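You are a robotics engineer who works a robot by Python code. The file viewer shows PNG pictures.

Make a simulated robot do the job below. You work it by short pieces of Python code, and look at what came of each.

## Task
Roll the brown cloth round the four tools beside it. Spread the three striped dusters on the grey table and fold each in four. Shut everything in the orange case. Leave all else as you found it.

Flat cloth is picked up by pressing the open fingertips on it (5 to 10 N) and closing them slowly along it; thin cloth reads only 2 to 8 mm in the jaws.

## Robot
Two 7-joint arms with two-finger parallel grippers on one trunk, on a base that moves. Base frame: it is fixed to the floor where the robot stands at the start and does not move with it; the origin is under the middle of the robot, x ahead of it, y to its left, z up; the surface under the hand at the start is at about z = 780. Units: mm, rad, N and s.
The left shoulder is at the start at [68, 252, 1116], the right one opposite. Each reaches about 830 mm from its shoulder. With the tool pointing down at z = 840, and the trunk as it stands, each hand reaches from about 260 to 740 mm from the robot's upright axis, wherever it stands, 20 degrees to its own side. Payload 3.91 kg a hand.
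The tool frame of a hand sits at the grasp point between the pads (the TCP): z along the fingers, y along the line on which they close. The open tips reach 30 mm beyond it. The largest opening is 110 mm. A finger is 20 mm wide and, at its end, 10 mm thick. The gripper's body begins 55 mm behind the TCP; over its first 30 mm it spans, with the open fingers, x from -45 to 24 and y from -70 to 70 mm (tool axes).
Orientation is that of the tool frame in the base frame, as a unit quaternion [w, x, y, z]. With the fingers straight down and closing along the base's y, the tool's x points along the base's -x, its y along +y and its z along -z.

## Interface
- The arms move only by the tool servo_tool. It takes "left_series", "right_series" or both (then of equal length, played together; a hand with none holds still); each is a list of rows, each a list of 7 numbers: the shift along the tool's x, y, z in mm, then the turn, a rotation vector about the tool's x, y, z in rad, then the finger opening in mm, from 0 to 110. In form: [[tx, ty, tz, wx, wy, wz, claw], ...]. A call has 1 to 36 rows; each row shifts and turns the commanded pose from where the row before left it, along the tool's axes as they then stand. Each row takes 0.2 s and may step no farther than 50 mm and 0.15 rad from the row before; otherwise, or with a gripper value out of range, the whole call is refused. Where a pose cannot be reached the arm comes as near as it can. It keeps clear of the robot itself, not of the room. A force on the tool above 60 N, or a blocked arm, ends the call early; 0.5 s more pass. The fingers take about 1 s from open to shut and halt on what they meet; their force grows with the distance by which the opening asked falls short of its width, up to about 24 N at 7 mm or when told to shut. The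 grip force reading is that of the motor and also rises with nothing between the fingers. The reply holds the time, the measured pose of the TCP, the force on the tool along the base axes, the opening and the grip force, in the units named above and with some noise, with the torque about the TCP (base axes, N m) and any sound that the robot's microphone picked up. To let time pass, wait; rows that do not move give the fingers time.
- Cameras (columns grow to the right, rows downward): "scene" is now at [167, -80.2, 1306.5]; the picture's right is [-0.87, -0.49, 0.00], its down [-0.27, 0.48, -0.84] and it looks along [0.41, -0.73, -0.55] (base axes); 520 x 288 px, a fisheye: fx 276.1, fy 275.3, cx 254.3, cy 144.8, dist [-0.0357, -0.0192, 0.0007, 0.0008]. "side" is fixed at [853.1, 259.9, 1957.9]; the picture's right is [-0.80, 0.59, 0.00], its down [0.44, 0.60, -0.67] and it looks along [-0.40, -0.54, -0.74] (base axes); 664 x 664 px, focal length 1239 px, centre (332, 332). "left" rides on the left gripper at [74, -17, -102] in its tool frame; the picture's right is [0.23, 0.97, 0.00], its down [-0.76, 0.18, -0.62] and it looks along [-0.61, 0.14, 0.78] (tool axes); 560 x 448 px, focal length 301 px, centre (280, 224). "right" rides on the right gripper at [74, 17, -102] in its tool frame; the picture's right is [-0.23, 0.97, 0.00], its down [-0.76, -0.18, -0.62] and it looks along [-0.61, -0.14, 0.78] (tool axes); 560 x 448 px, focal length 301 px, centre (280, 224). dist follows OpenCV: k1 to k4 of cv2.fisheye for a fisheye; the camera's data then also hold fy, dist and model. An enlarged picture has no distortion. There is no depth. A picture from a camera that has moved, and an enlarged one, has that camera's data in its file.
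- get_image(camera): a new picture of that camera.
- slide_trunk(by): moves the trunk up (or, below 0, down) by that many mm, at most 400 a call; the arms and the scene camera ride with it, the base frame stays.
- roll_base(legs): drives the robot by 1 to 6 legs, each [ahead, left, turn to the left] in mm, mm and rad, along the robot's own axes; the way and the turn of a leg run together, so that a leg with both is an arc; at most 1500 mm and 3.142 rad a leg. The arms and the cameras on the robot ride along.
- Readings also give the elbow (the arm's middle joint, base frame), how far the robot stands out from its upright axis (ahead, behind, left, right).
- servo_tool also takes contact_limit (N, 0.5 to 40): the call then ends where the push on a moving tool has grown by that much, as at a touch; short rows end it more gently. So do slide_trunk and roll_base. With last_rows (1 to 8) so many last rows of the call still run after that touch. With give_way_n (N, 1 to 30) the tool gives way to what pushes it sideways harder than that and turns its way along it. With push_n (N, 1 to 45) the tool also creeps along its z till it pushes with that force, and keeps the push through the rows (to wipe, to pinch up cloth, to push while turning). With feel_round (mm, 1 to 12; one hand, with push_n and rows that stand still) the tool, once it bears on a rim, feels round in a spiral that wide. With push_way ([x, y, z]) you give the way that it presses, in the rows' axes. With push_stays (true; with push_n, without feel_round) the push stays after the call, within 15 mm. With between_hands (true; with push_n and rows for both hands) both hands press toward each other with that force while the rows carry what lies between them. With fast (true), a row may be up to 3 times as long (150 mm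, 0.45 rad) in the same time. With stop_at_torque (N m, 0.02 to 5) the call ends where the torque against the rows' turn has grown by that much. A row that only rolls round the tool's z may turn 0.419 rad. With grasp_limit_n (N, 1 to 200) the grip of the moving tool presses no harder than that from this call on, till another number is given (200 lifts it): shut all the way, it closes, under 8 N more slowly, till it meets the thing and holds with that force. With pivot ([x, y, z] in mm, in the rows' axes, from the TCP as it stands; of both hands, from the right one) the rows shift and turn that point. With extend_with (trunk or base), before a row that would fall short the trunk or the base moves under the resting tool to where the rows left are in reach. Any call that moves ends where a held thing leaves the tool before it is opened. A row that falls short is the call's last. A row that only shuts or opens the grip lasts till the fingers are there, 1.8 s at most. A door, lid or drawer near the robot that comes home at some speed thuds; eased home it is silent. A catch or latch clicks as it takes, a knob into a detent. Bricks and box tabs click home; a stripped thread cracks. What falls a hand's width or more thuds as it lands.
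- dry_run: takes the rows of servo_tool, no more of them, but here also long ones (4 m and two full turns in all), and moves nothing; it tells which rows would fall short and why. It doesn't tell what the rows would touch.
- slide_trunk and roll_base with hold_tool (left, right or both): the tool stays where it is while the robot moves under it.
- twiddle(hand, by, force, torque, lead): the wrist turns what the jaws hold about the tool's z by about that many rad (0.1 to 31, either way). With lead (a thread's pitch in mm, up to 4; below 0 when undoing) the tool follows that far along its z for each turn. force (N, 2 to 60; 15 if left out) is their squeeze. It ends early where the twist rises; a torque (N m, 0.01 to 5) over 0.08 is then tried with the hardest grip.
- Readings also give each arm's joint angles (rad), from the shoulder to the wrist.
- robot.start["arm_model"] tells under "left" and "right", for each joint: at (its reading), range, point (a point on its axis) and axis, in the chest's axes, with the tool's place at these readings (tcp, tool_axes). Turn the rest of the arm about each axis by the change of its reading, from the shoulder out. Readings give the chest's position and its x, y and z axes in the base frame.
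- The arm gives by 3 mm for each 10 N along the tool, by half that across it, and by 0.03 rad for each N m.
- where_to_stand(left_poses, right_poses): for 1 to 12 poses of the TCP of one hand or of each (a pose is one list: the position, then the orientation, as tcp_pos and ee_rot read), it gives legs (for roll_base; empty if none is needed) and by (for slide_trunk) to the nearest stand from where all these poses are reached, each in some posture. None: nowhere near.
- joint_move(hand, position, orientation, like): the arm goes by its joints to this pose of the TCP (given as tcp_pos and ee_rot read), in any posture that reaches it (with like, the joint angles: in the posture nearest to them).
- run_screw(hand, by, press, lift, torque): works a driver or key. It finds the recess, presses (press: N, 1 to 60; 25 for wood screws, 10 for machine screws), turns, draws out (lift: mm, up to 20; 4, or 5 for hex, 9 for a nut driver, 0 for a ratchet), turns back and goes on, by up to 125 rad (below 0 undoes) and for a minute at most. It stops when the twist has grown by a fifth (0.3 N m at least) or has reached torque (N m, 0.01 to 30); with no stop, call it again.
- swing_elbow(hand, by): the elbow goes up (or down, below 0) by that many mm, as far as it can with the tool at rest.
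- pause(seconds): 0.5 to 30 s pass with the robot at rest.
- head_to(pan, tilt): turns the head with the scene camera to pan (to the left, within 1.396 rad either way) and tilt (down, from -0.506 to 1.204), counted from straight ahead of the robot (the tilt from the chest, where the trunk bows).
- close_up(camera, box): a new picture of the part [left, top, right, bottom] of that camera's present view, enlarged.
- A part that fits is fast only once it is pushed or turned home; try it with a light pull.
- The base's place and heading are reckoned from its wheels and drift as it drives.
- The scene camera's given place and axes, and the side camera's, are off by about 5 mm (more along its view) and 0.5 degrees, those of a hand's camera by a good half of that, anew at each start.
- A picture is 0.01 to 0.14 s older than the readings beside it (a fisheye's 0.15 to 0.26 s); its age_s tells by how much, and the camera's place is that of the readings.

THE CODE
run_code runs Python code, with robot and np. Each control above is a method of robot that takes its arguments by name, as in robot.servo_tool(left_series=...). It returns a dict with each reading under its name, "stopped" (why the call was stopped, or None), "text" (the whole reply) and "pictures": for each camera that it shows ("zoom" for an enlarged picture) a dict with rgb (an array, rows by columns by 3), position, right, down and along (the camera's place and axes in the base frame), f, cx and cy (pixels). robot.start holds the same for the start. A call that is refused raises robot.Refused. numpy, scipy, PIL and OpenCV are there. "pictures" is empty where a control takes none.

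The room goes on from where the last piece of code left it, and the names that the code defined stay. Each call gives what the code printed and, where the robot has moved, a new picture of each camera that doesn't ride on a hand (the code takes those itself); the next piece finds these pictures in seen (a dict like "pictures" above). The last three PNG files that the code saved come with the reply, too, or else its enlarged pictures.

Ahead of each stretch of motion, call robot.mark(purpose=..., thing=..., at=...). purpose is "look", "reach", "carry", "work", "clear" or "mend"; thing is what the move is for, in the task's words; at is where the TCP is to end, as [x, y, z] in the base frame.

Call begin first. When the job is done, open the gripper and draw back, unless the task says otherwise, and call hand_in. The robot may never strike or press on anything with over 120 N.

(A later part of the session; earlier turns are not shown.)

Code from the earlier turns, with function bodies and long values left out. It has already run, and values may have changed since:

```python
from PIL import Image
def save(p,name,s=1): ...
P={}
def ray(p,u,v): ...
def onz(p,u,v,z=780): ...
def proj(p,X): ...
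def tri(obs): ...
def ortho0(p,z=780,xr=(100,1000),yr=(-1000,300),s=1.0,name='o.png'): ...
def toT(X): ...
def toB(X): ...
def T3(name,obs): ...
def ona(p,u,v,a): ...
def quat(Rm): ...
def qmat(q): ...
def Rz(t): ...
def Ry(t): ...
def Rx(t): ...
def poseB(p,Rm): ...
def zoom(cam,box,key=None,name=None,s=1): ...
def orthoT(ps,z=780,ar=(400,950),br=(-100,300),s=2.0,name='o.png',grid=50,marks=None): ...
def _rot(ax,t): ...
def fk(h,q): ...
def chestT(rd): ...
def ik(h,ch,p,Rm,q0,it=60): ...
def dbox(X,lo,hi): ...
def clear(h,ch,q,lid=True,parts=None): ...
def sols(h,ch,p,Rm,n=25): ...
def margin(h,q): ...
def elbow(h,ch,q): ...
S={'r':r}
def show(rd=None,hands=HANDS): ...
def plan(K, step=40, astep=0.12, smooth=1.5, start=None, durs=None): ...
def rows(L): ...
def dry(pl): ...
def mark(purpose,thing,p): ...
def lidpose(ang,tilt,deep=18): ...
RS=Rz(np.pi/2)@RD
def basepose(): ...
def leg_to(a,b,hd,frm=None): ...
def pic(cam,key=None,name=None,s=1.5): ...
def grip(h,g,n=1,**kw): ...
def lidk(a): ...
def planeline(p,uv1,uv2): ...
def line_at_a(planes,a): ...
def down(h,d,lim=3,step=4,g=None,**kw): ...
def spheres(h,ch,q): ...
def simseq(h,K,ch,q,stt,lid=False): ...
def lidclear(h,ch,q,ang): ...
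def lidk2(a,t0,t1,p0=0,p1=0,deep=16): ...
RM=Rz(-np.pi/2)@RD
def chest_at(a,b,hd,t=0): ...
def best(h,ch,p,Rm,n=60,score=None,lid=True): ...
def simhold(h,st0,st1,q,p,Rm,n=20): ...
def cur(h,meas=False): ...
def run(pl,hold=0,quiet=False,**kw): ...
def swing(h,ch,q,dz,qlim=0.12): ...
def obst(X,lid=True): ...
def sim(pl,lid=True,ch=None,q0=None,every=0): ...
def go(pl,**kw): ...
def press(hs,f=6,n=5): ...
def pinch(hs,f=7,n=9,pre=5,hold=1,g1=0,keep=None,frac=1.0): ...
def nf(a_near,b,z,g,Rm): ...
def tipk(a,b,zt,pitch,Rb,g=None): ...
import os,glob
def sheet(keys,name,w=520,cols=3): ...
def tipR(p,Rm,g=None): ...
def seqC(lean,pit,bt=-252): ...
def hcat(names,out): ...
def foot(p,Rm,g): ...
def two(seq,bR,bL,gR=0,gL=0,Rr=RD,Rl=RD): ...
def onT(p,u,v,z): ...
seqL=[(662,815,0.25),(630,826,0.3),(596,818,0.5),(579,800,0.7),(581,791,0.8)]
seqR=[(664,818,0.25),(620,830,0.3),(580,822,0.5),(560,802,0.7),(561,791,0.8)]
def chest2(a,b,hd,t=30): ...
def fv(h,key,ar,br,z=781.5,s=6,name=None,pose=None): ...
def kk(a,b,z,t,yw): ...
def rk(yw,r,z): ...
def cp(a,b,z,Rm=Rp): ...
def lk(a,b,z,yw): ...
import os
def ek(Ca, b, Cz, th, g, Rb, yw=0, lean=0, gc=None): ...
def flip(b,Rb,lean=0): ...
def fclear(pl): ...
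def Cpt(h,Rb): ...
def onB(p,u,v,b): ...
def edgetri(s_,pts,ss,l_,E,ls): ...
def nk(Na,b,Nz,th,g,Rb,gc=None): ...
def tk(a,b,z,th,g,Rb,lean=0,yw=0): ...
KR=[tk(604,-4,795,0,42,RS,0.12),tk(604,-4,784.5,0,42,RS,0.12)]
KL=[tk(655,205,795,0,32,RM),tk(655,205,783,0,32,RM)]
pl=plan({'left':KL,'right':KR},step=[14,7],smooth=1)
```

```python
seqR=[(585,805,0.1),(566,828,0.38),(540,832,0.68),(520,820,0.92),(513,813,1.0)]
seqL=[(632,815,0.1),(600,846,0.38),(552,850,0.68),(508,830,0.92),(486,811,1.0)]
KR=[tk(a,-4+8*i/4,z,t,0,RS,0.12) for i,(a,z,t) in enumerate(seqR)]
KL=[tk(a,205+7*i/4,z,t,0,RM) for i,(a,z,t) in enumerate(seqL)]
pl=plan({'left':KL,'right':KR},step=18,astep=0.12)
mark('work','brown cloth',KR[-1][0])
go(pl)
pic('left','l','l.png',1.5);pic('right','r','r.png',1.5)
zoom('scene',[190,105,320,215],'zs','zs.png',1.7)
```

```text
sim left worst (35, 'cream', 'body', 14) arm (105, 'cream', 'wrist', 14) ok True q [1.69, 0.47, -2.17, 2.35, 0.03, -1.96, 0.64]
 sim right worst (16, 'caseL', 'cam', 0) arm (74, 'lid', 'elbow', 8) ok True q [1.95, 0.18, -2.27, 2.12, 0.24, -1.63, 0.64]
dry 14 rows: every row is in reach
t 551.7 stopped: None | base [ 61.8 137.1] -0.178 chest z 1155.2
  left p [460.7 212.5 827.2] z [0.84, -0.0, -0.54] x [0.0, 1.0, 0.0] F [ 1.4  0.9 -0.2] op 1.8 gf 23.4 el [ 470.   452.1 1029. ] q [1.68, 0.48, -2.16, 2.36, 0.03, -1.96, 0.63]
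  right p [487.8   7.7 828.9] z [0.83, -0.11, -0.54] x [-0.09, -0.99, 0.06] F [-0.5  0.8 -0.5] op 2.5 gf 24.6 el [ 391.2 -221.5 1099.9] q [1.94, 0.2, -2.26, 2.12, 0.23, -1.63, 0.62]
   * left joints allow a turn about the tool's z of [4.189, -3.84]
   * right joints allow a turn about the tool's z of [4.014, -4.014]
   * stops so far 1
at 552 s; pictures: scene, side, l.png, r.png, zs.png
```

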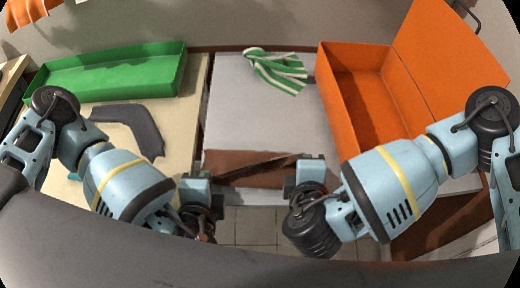

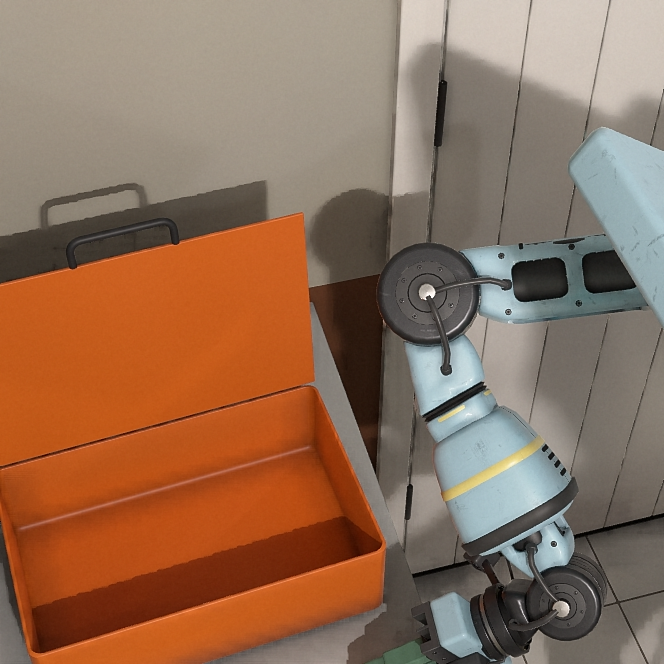

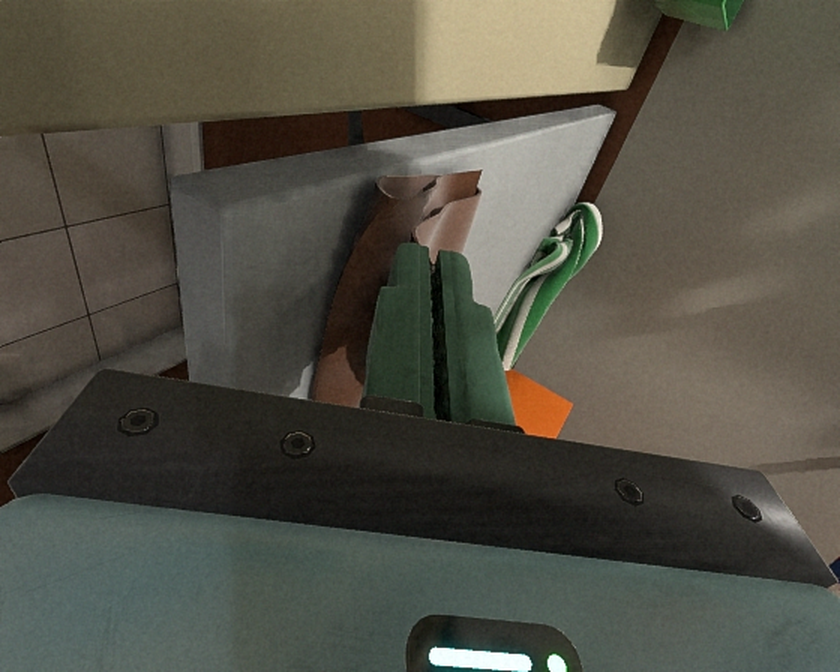

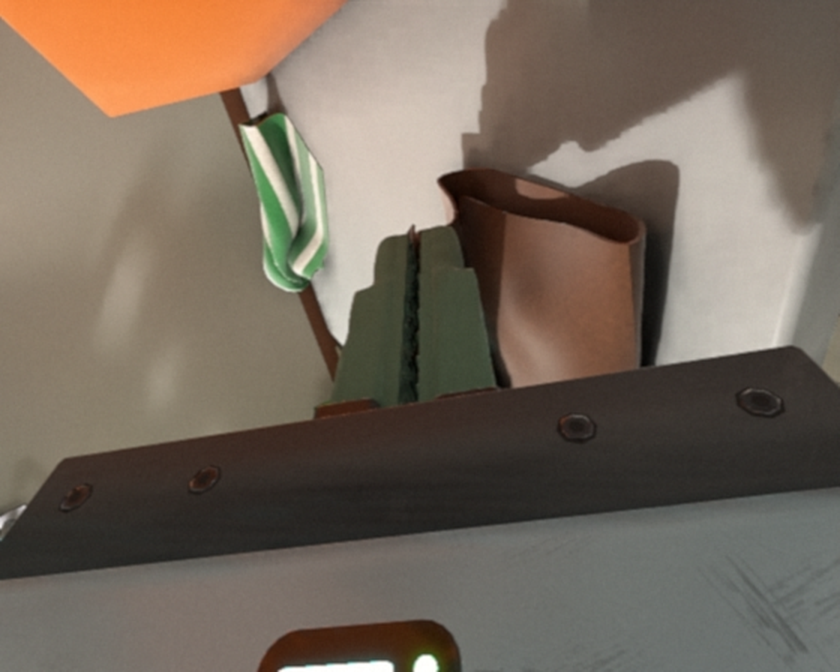

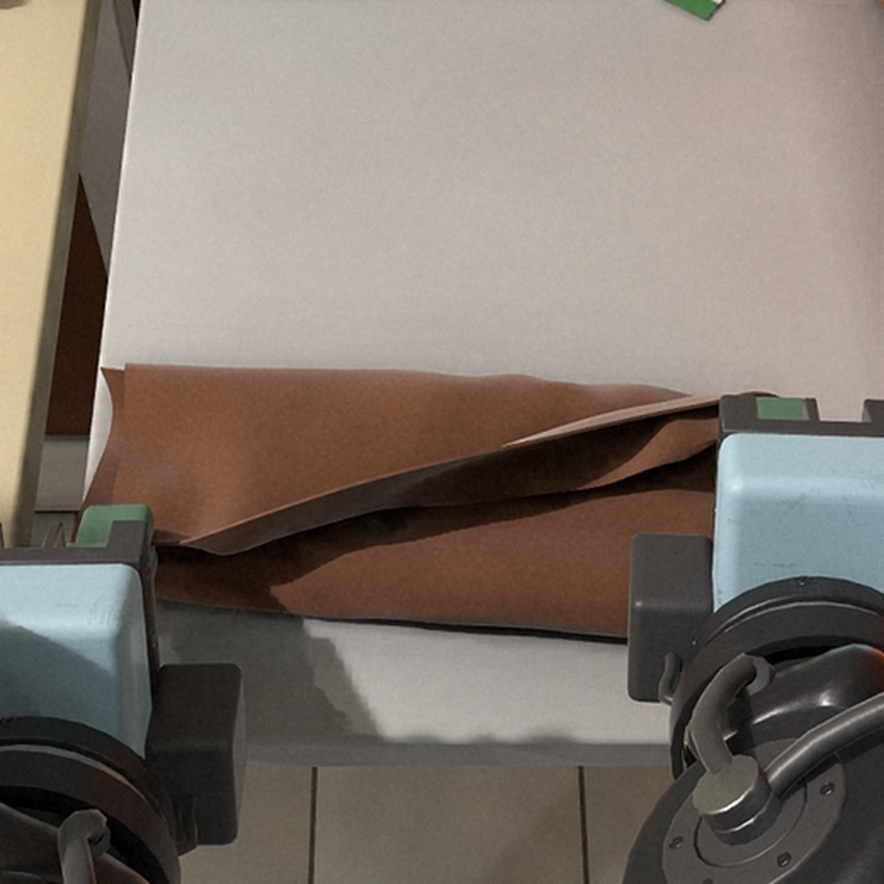

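```python
orthoT(P['zs'],z=792,ar=(420,620),br=(-40,250),s=3.3,name='o.png',grid=20);
zoom('right',[230,80,470,272],'zr','zr.png',1.6)
zoom('left',[190,90,370,260],'zl','zl.png',1.6)
```

```text
at 552 s; pictures: o.png, zr.png, zl.png
```

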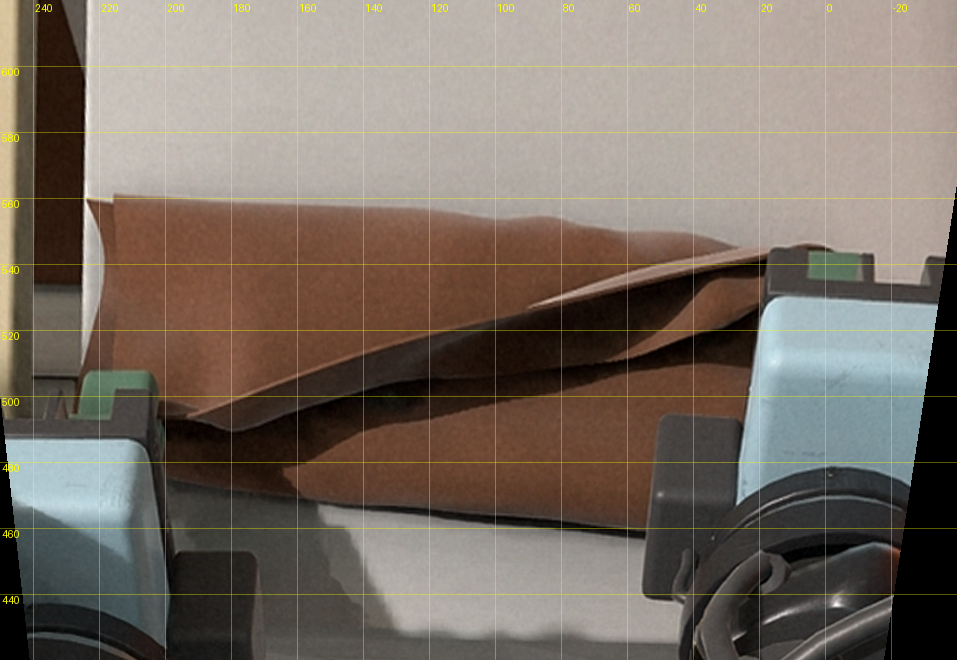

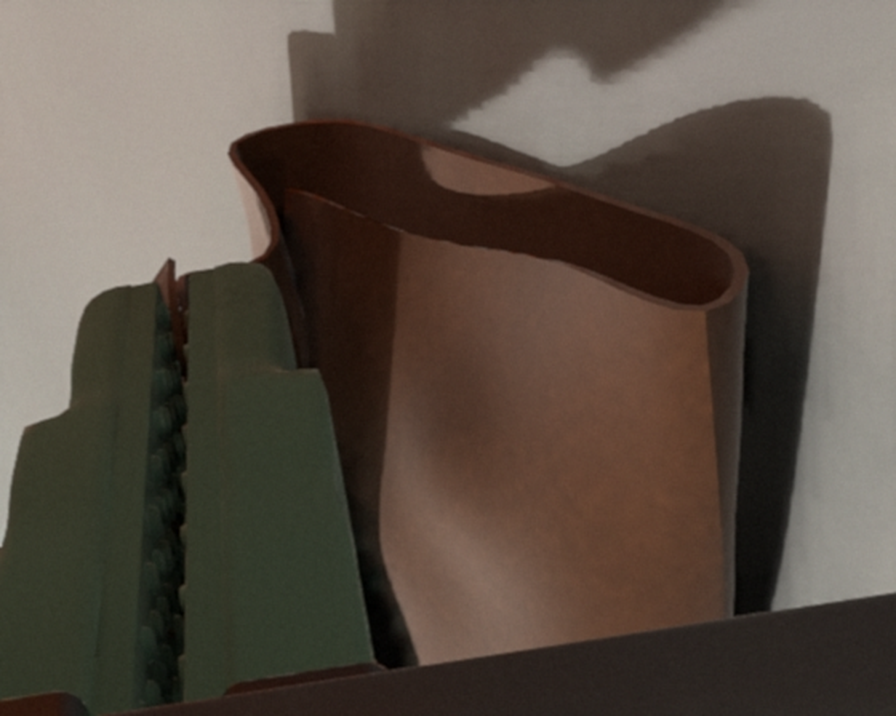

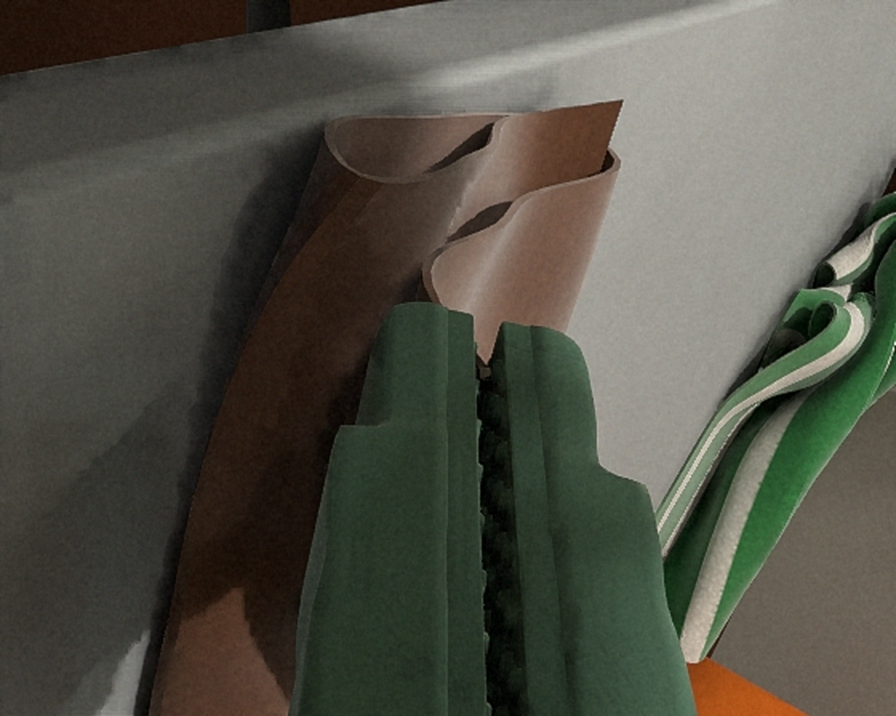

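```python
KR=[tk(497,6,822,1.0,0,RS,0.12),tk(482,8,828,1.0,0,RS,0.12)]
KL=[tk(476,212,826,1.0,0,RM),tk(465,212,833,1.0,0,RM)]
pl=plan({'left':KL,'right':KR},step=7,astep=0.12,smooth=1)
mark('work','brown cloth',KR[-1][0])
go(pl)
zoom('scene',[190,105,320,215],'zs')
orthoT(P['zs'],z=792,ar=(420,620),br=(-40,250),s=3.3,name='o.png',grid=20);
zoom('right',[230,80,470,272],'zr','zr.png',1.6)
zoom('left',[190,90,370,260],'zl','zl.png',1.6)
```

```text
sim left worst (34, 'cream', 'body', 0) arm (106, 'cream', 'wrist', 0) ok True q [2.0, 0.19, -2.43, 2.44, 0.37, -1.98, 1.09]
 sim right worst (34, 'table', 'body', 0) arm (80, 'caseL', 'fore', 0) ok True q [1.94, 0.18, -2.25, 2.23, 0.25, -1.75, 0.65]
dry 6 rows: every row is in reach
t 553.6 stopped: None | base [ 61.8 137.1] -0.178 chest z 1155.5
  left p [440.4 211.8 849.1] z [0.84, 0.0, -0.54] x [-0.0, 1.0, 0.0] F [ 1.4  1.3 -0.2] op 1.8 gf 24.4 el [ 496.7  375.9 1096.8] q [1.94, 0.24, -2.38, 2.44, 0.31, -2.01, 1.0]
  right p [456.5  11.7 844.3] z [0.84, -0.12, -0.53] x [-0.1, -0.99, 0.06] F [-0.4  0.2 -0.7] op 2.5 gf 23.9 el [ 392.6 -216.9 1097.9] q [1.93, 0.18, -2.25, 2.22, 0.24, -1.76, 0.65]
   * left joints allow a turn about the tool's z of [4.363, -1.92]
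   * right joints allow a turn about the tool's z of [4.014, -4.189]
   * stops so far 1
at 554 s; pictures: scene, side, o.png, zr.png, zl.png
```

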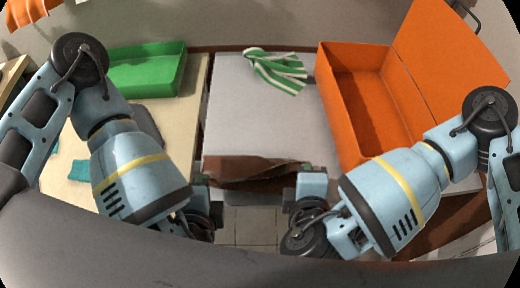

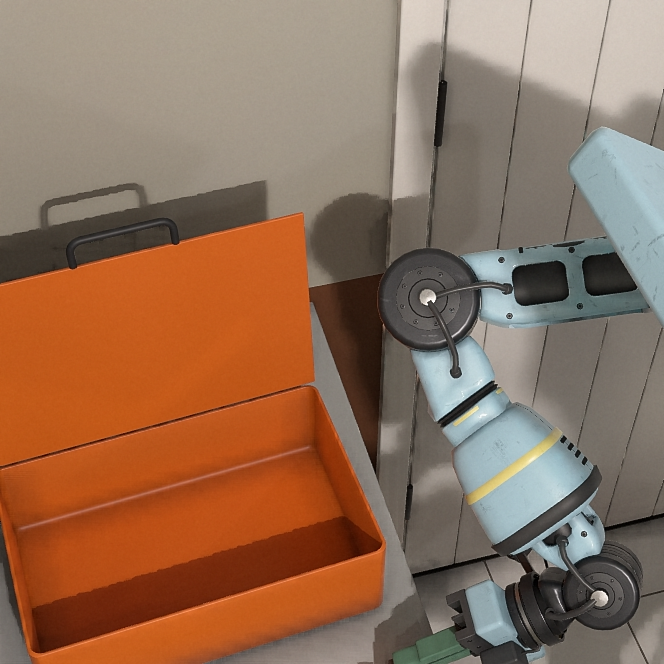

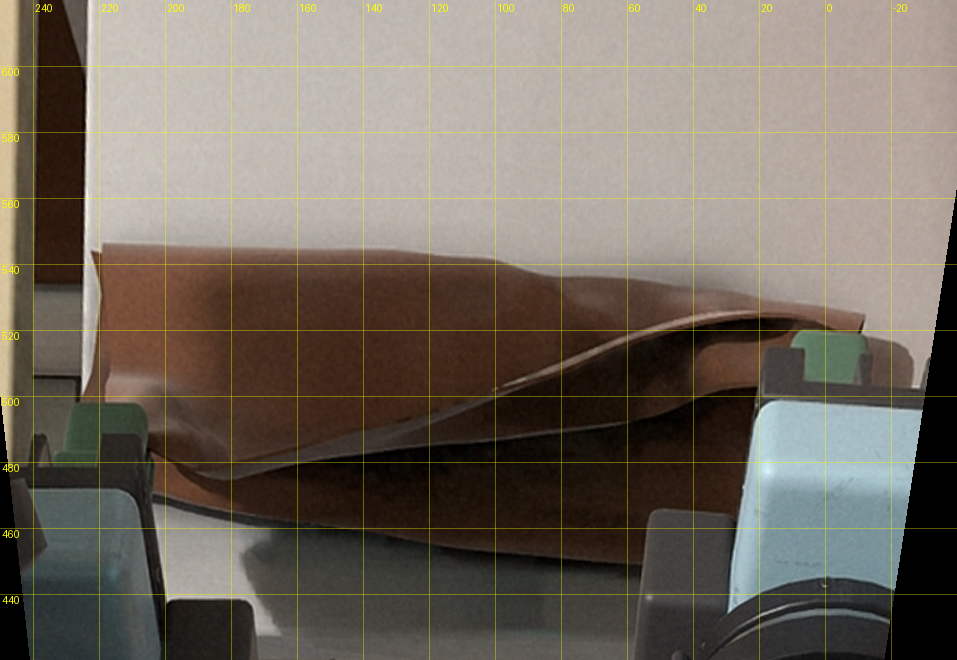

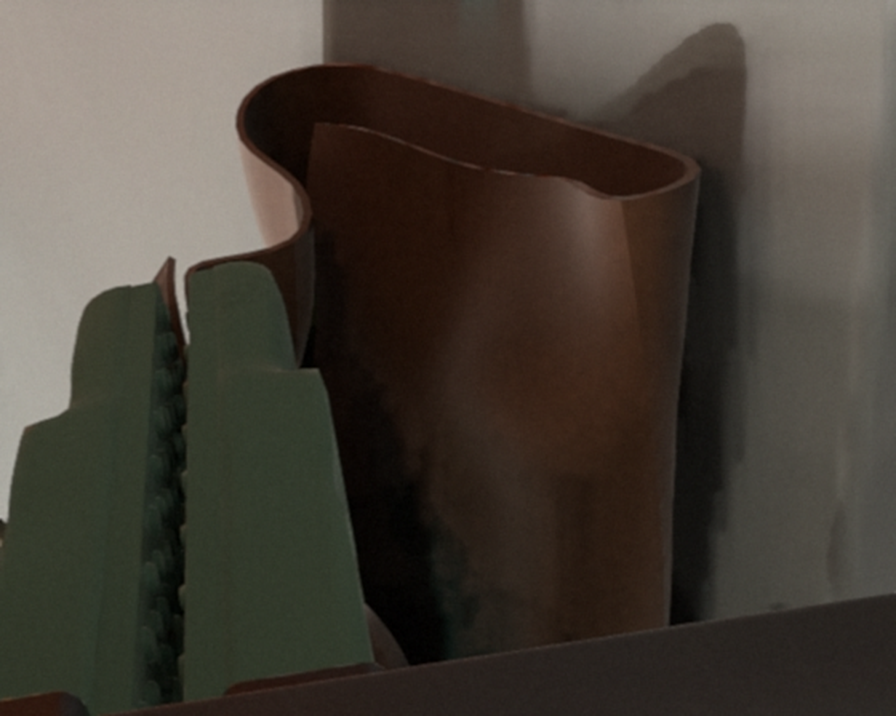

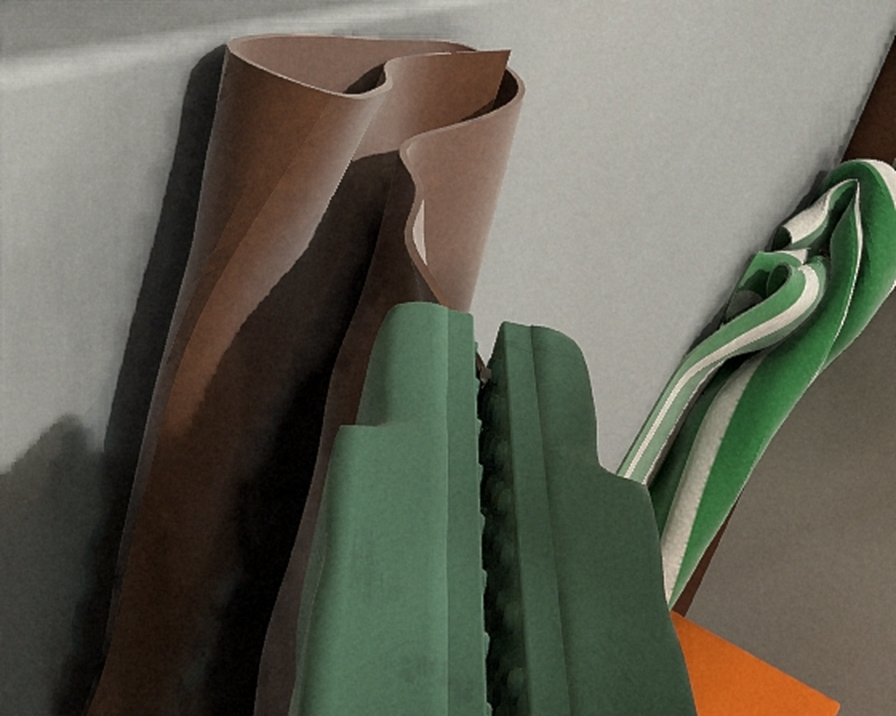

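```python
seqR=[(515,6,838,0.75),(555,3,835,0.45),(590,0,812,0.2),(615,-1,794,0.12),(662,-3,789,0.12)]
seqL=[(510,211,860,0.75),(570,209,862,0.45),(625,207,830,0.2),(662,206,796,0.05),(710,204,788,0)]
KR=[tk(a,b,z,t,0,RS,0.12) for a,b,z,t in seqR]
KL=[tk(a,b,z,t,0,RM) for a,b,z,t in seqL]
pl=plan({'left':KL,'right':KR},step=[24,24,22,16,11],astep=0.13)
mark('mend','brown cloth',KR[-1][0])
go(pl)
zoom('scene',[185,80,325,210],'zs','zs.png',1.7)
orthoT(P['zs'],z=788,ar=(440,760),br=(-50,250),s=3,name='o.png',grid=20);
pic('right','r','r.png',1.5)
```

```text
sim left worst (54, 'cream', 'body', 0) arm (131, 'cream', 'wrist', 0) ok True q [2.03, 0.31, -2.1, 1.03, 1.87, -1.12, -0.74]
 sim right worst (14, 'caseL', 'cam', 17) arm (72, 'lid', 'elbow', 4) ok True q [1.93, 0.01, -1.92, 0.96, 1.52, -1.23, -0.74]
dry 18 rows: every row is in reach
t 557.9 stopped: None | base [ 61.7 137. ] -0.178 chest z 1155.2
  left p [709.7 204.  818.2] z [-0.0, -0.01, -1.0] x [0.0, 1.0, -0.01] F [-0.5 -0.2 -0.3] op 1.8 gf 23.9 el [ 498.   401.1 1118. ] q [1.97, 0.34, -1.98, 1.03, 1.76, -1.18, -0.72]
  right p [658.7  -0.5 818.3] z [0.11, -0.12, -0.99] x [-0.02, -0.99, 0.12] F [-0.6  0.2 -0.1] op 2.5 gf 23.9 el [ 405.3 -157.4 1101. ] q [1.92, 0.01, -1.9, 0.96, 1.5, -1.25, -0.74]
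   * left joints allow a turn about the tool's z of [2.269, -3.84]
   * right joints allow a turn about the tool's z of [3.665, -2.269]
   * stops so far 1
at 558 s; pictures: scene, side, zs.png, o.png, r.png
```

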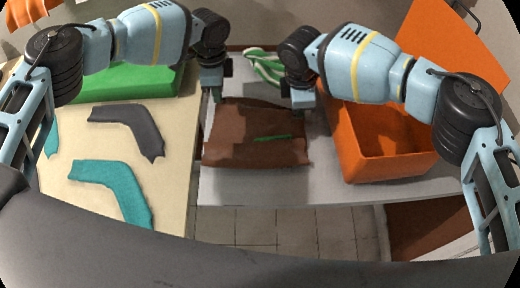

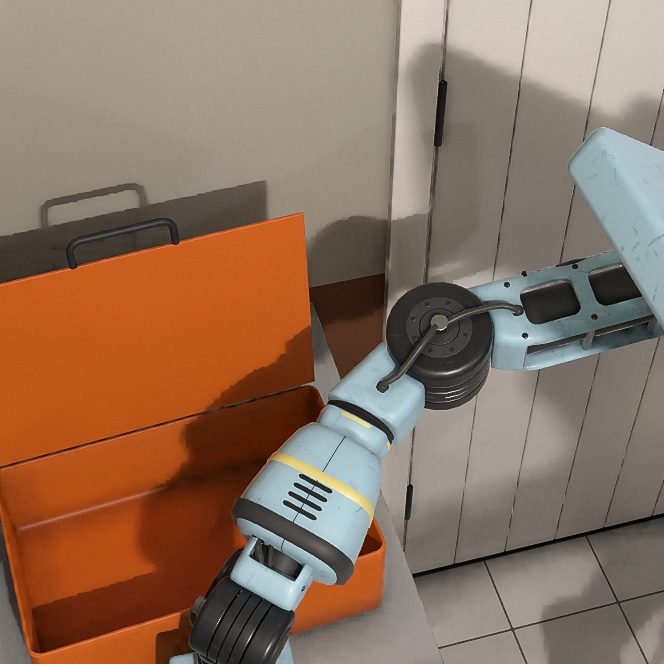

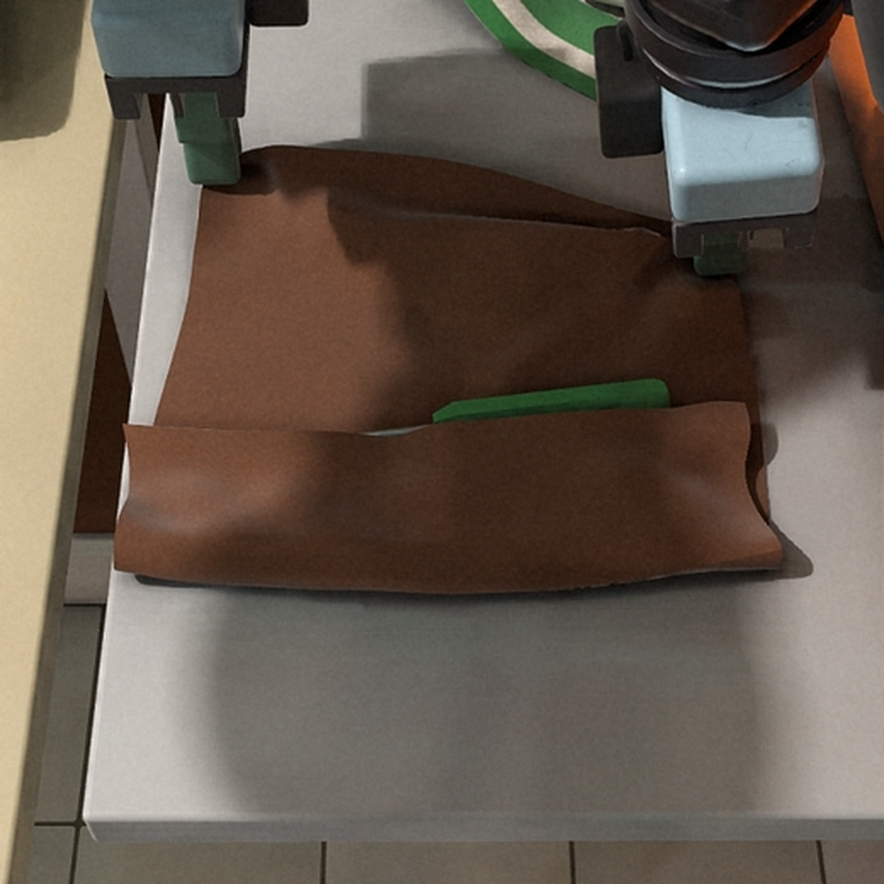

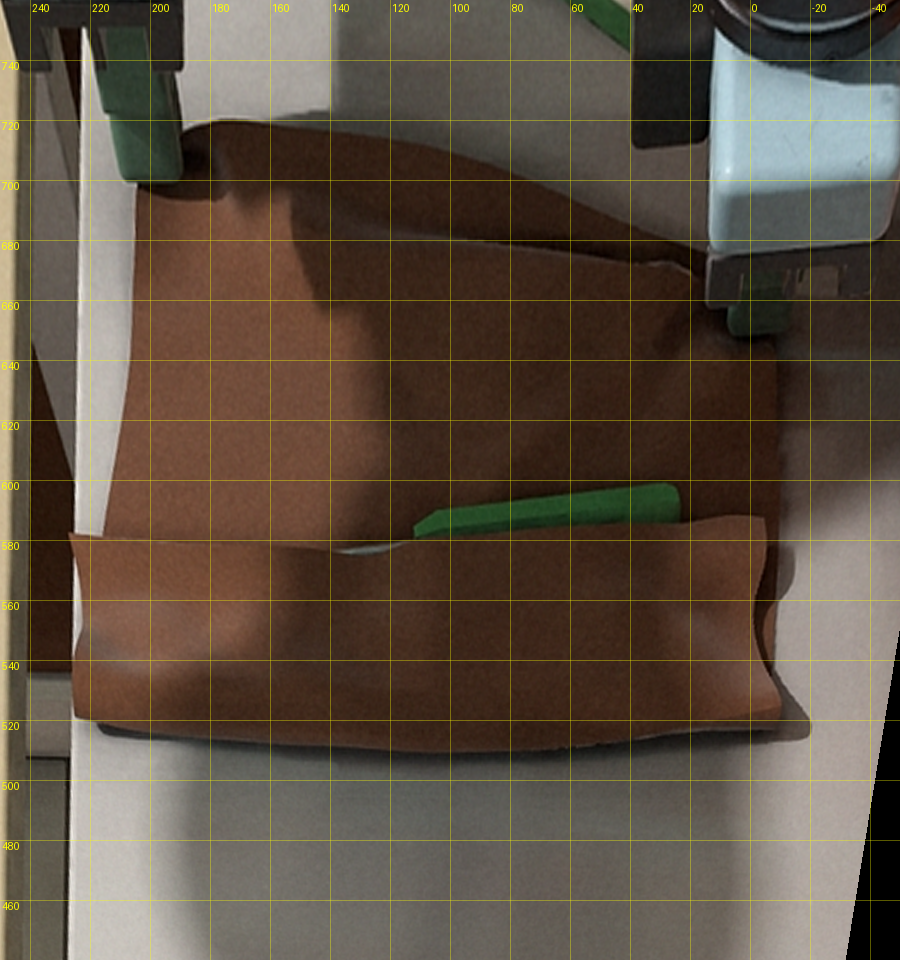

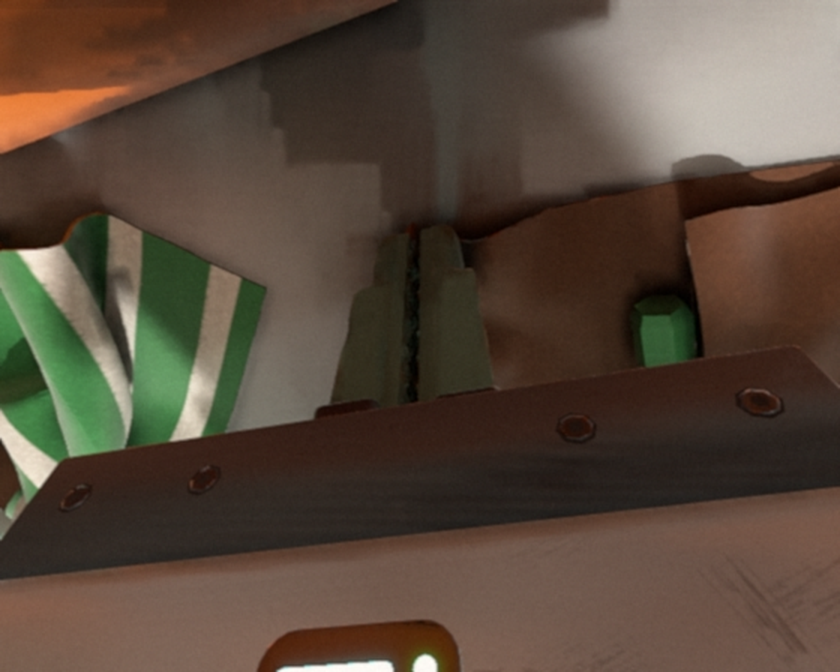

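```python
import inspect
show()
zoom('scene',[185,80,325,210],'z','z.png',1)
```

```text
t 557.9 stopped: None | base [ 61.7 137. ] -0.178 chest z 1155.2
  left p [709.7 204.  818.2] z [-0.0, -0.01, -1.0] x [0.0, 1.0, -0.01] F [-0.5 -0.2 -0.3] op 1.8 gf 23.9 el [ 498.   401.1 1118. ] q [1.97, 0.34, -1.98, 1.03, 1.76, -1.18, -0.72]
  right p [658.7  -0.5 818.3] z [0.11, -0.12, -0.99] x [-0.02, -0.99, 0.12] F [-0.6  0.2 -0.1] op 2.5 gf 23.9 el [ 405.3 -157.4 1101. ] q [1.92, 0.01, -1.9, 0.96, 1.5, -1.25, -0.74]
   * left joints allow a turn about the tool's z of [2.269, -3.84]
   * right joints allow a turn about the tool's z of [3.665, -2.269]
   * stops so far 1
at 558 s; pictures: z.png
```

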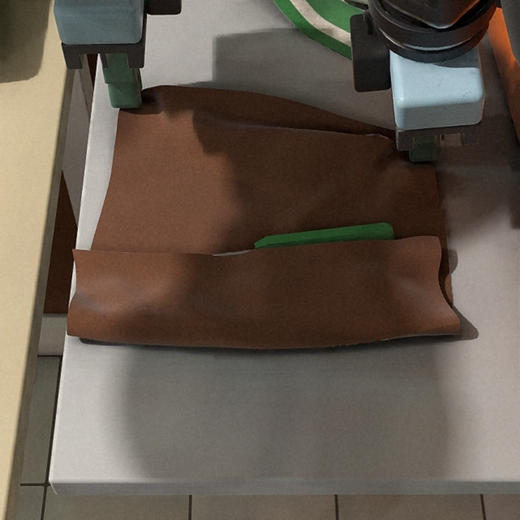

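```python
pic('scene','sc','sc.png',2); pic('side','sd','sd.png',1.2)
pic('left','l','l.png',1); pic('right','r','r.png',1); hcat(['l.png','r.png'],'lr.png')
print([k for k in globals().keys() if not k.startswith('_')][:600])
```

```text
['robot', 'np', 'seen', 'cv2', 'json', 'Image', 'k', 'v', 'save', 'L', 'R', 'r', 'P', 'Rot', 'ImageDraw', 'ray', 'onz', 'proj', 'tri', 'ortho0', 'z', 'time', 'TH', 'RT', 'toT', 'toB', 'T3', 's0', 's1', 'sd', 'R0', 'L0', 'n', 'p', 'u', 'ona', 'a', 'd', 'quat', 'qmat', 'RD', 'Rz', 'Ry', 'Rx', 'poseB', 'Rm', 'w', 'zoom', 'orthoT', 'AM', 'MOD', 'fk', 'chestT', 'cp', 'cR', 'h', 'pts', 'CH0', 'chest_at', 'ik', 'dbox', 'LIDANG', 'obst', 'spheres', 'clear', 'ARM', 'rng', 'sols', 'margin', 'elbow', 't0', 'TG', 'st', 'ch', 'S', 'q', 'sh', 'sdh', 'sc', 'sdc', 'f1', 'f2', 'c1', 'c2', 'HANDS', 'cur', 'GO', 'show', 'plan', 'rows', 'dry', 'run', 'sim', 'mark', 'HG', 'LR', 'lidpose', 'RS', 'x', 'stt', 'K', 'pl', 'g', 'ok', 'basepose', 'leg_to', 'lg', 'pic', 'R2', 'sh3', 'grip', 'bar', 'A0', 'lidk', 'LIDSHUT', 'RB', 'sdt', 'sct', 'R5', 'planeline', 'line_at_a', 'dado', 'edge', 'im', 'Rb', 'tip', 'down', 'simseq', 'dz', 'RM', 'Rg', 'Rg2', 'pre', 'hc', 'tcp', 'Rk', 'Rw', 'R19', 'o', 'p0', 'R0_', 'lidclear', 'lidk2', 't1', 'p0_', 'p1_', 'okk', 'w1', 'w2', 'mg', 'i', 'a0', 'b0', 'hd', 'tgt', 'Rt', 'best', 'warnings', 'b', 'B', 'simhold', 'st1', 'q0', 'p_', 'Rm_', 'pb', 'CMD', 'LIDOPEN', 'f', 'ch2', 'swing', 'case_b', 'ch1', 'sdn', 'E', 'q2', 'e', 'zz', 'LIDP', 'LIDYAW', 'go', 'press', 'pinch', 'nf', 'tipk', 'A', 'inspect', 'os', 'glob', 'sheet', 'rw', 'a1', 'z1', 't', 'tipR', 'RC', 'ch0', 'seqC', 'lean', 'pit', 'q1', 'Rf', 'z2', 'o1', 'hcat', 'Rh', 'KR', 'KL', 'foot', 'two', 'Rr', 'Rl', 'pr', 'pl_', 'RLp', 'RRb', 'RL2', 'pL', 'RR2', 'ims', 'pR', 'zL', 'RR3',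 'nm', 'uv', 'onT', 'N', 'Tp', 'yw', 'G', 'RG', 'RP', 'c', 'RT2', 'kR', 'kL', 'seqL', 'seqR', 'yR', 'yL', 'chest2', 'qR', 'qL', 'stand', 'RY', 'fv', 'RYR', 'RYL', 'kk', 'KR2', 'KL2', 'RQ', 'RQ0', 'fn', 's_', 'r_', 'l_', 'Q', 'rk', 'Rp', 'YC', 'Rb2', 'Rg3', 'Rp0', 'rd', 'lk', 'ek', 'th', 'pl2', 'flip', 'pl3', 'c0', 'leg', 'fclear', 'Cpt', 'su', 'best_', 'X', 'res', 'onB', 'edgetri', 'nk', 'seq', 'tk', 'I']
at 558 s; pictures: l.png, r.png, lr.png
```

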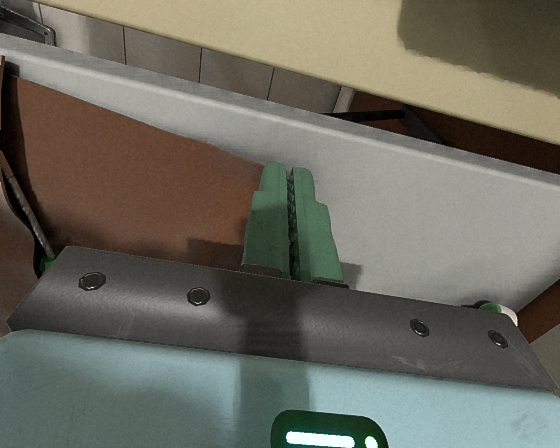

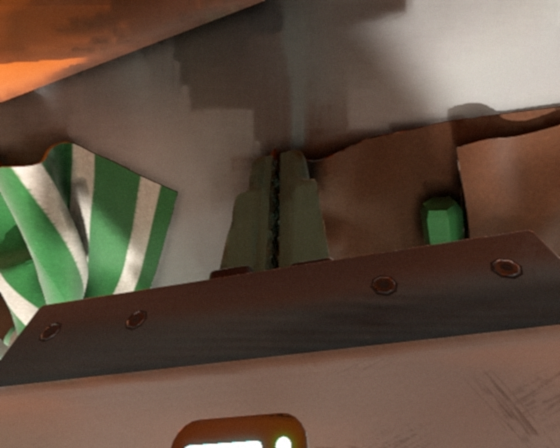

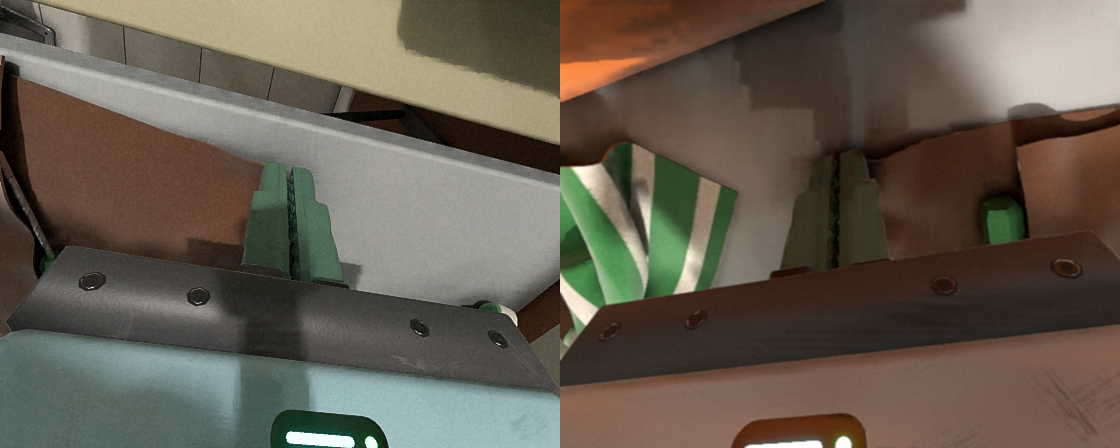

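View /tmp/sc.png

```text
The path /tmp/sc.png does not exist. Please provide a valid path.
```

```python
print(os.getcwd()); print(sorted(glob.glob('*.png'))[:300])
Image.open('sc.png').save('a1.png');Image.open('sd.png').save('a2.png')
```

```text
/workdir/runs/start0
['a.png', 'b.png', 'c.png', 'c1.png', 'd.png', 'e.png', 'k0.png', 'k1.png', 'l.png', 'l0.png', 'lr.png', 'o.png', 'o3.png', 'r.png', 'r2.png', 's.png', 'sc.png', 'sd.png', 'z.png', 'z1.png', 'z2.png', 'zd.png', 'zl.png', 'zr.png', 'zs.png', 'zs2.png']
at 558 s; pictures: a1.png, a2.png
```

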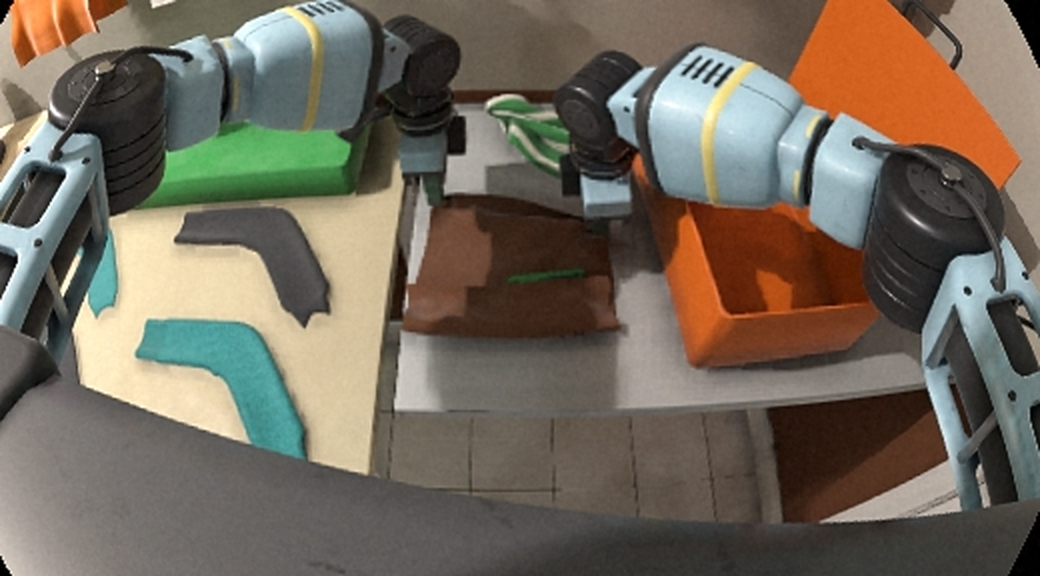

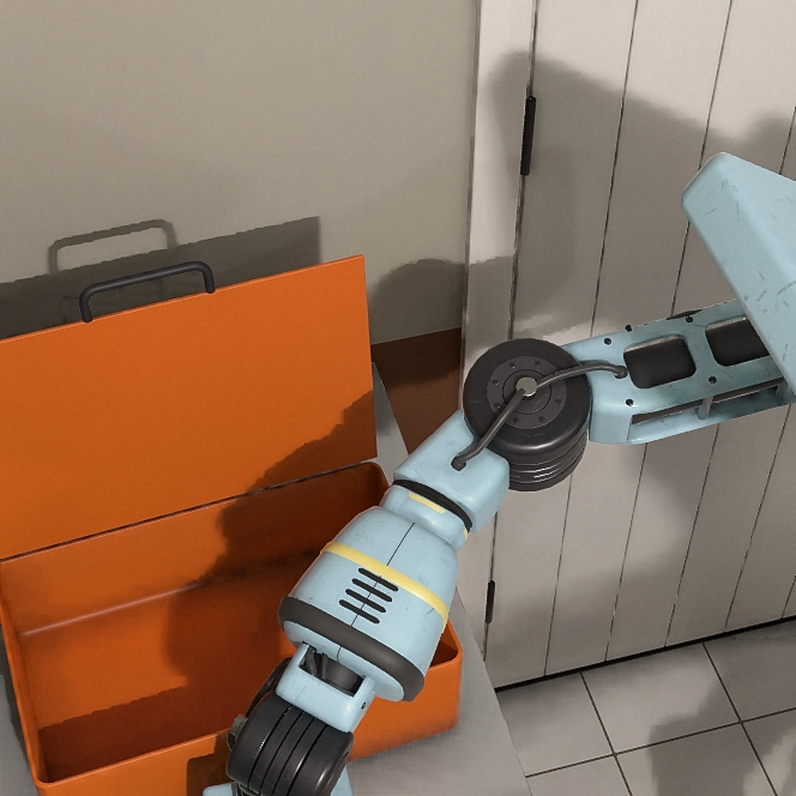

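```python
zoom('scene',[190,130,235,180],'zl','zl.png',1);zoom('scene',[280,125,325,180],'zr','zr.png',1)
hcat(['zl.png','zr.png'],'b.png')
zoom('right',[400,80,560,260],'rz','c.png',1);zoom('left',[0,30,160,290],'lz','d.png',1);hcat(['d.png','c.png'],'e.png')
orthoT(P['z'],z=781.5,ar=(410,760),br=(-60,260),s=2.5,name='o.png',grid=20)
Image.open('b.png').save('b.png');Image.open('e.png').save('e.png');Image.open('o.png').save('o.png')
```

```text
at 558 s; pictures: b.png, e.png, o.png
```

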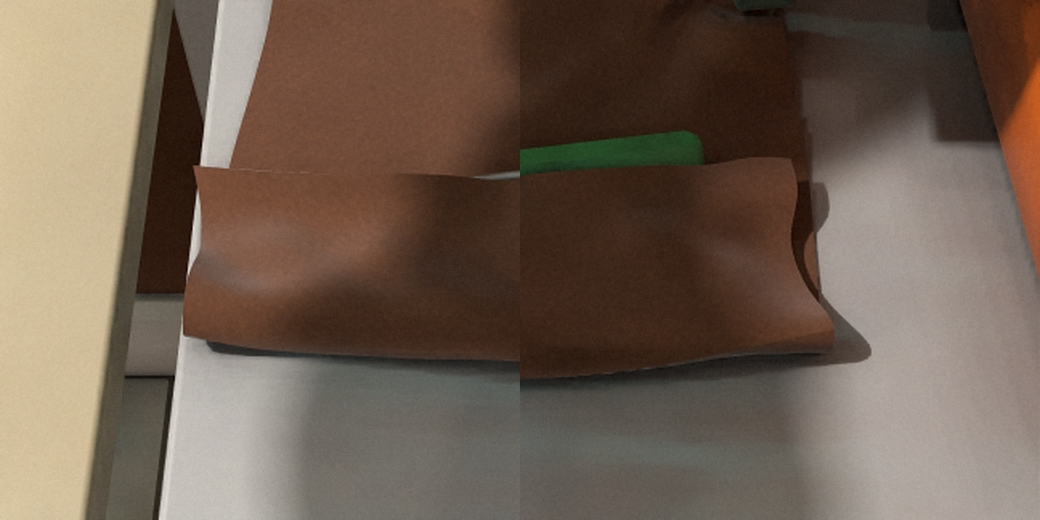

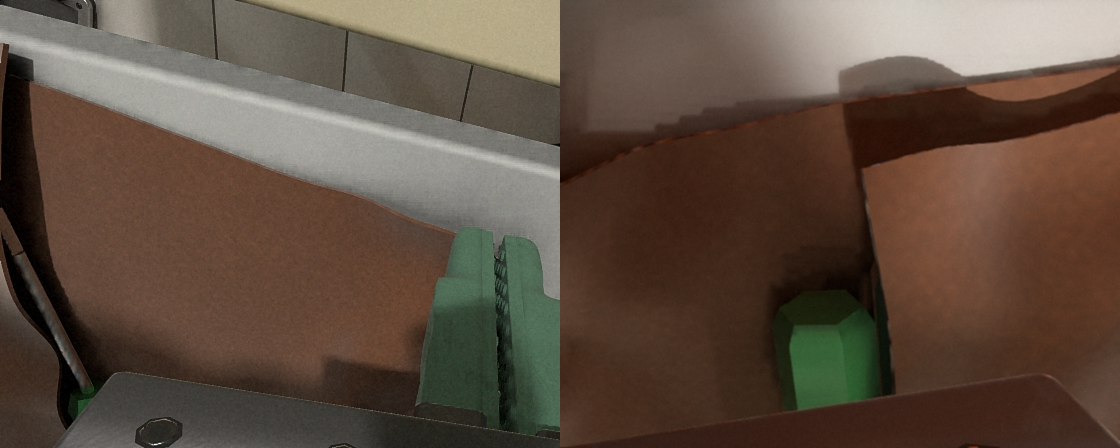

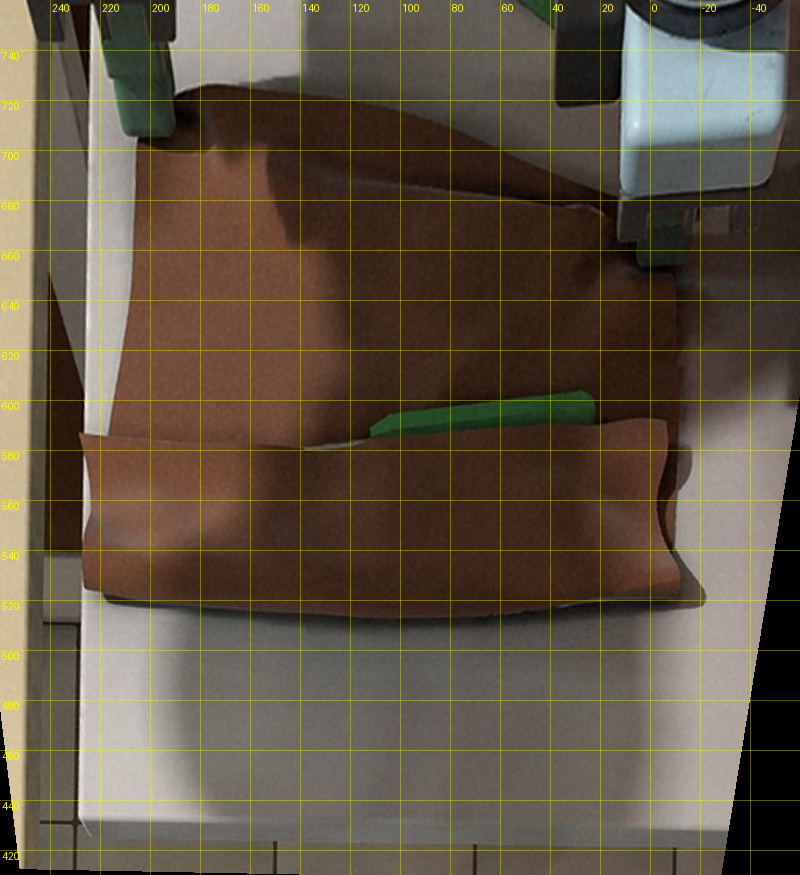

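```python
T3('Rcorner',[(P['zr'],273,159),(P['rz'],303,168)])
T3('Lcorner',[(P['zl'],194,166),(P['lz'],8,44)])
T3('green butt',[(P['zr'],180,133),(P['rz'],235,325)])
print(onT(P['rz'],283,102,781.5),onT(P['lz'],30,80,781.5),onT(P['zl'],230,166,781.5))
print(P['zr']['position'],toT(P['zr']['position']))
for z in (785,795,805): print(z,onT(P['zr'],273,159,z),onT(P['rz'],303,168,z),onT(P['zl'],194,166,z),onT(P['lz'],8,44,z))
```

```text
Rcorner [583.8  -5.8 791.8] [1.6 1.6]
Lcorner [586.9 228.8 780.8] [0.6 0.6]
green butt [594.   23.3 792.3] [1.3 1.3]
[583.5 -15.8 781.5] [590.  222.2 781.5] [586.4 216.5 781.5]
[ 266.3   23.7 1304.1] [ 240.5  116.7 1304.1]
785 [589.3  -6.2 785. ] [580.7  -4.4 785. ] [584.3 227.4 785. ] [589.9 230.9 785. ]
795 [582.6  -3.8 795. ] [584.1  -8.6 795. ] [577.7 225.3 795. ] [597.5 234.4 795. ]
805 [575.9  -1.4 805. ] [587.5 -12.7 805. ] [571.1 223.1 805. ] [605.1 237.9 805. ]
at 558 s; pictures: none, as the robot has not moved
```

```python
print('R shadow',onT(P['rz'],279,66,780),'corner',onT(P['rz'],303,168,792))
print('L shadow',onT(P['lz'],33,60,780))
for z in (783,786,790,794): print(z,onT(P['lz'],8,44,z),onT(P['zl'],194,166,z))
print('table edge',onT(P['lz'],30,36,780),onT(P['zl'],203,150,780))
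print('bottom edge',onT(P['lz'],30,80,781.5),onT(P['zl'],230,166,781.5),onT(P['lz'],440,228,781.5))
zoom('left',[0,30,60,120],'lz2','a.png',1)
zoom('scene',[198,140,222,168],'zl2','c.png',1);hcat(['a.png','c.png'],'b.png')
```

```text
R shadow [583.9 -21.7 780. ] corner [583.1  -7.3 792. ]
L shadow [590.9 226.7 780. ]
783 [588.4 230.2 783. ] [585.7 227.8 783. ]
786 [590.7 231.2 786. ] [583.7 227.2 786. ]
790 [593.7 232.6 790. ] [581.  226.3 790. ]
794 [596.7 234.  794. ] [578.4 225.5 794. ]
table edge [591.8 232.2 780. ] [593.8 226.  780. ]
bottom edge [590.  222.2 781.5] [586.4 216.5 781.5] [695.6 205.7 781.5]
at 558 s; pictures: a.png, c.png, b.png
```

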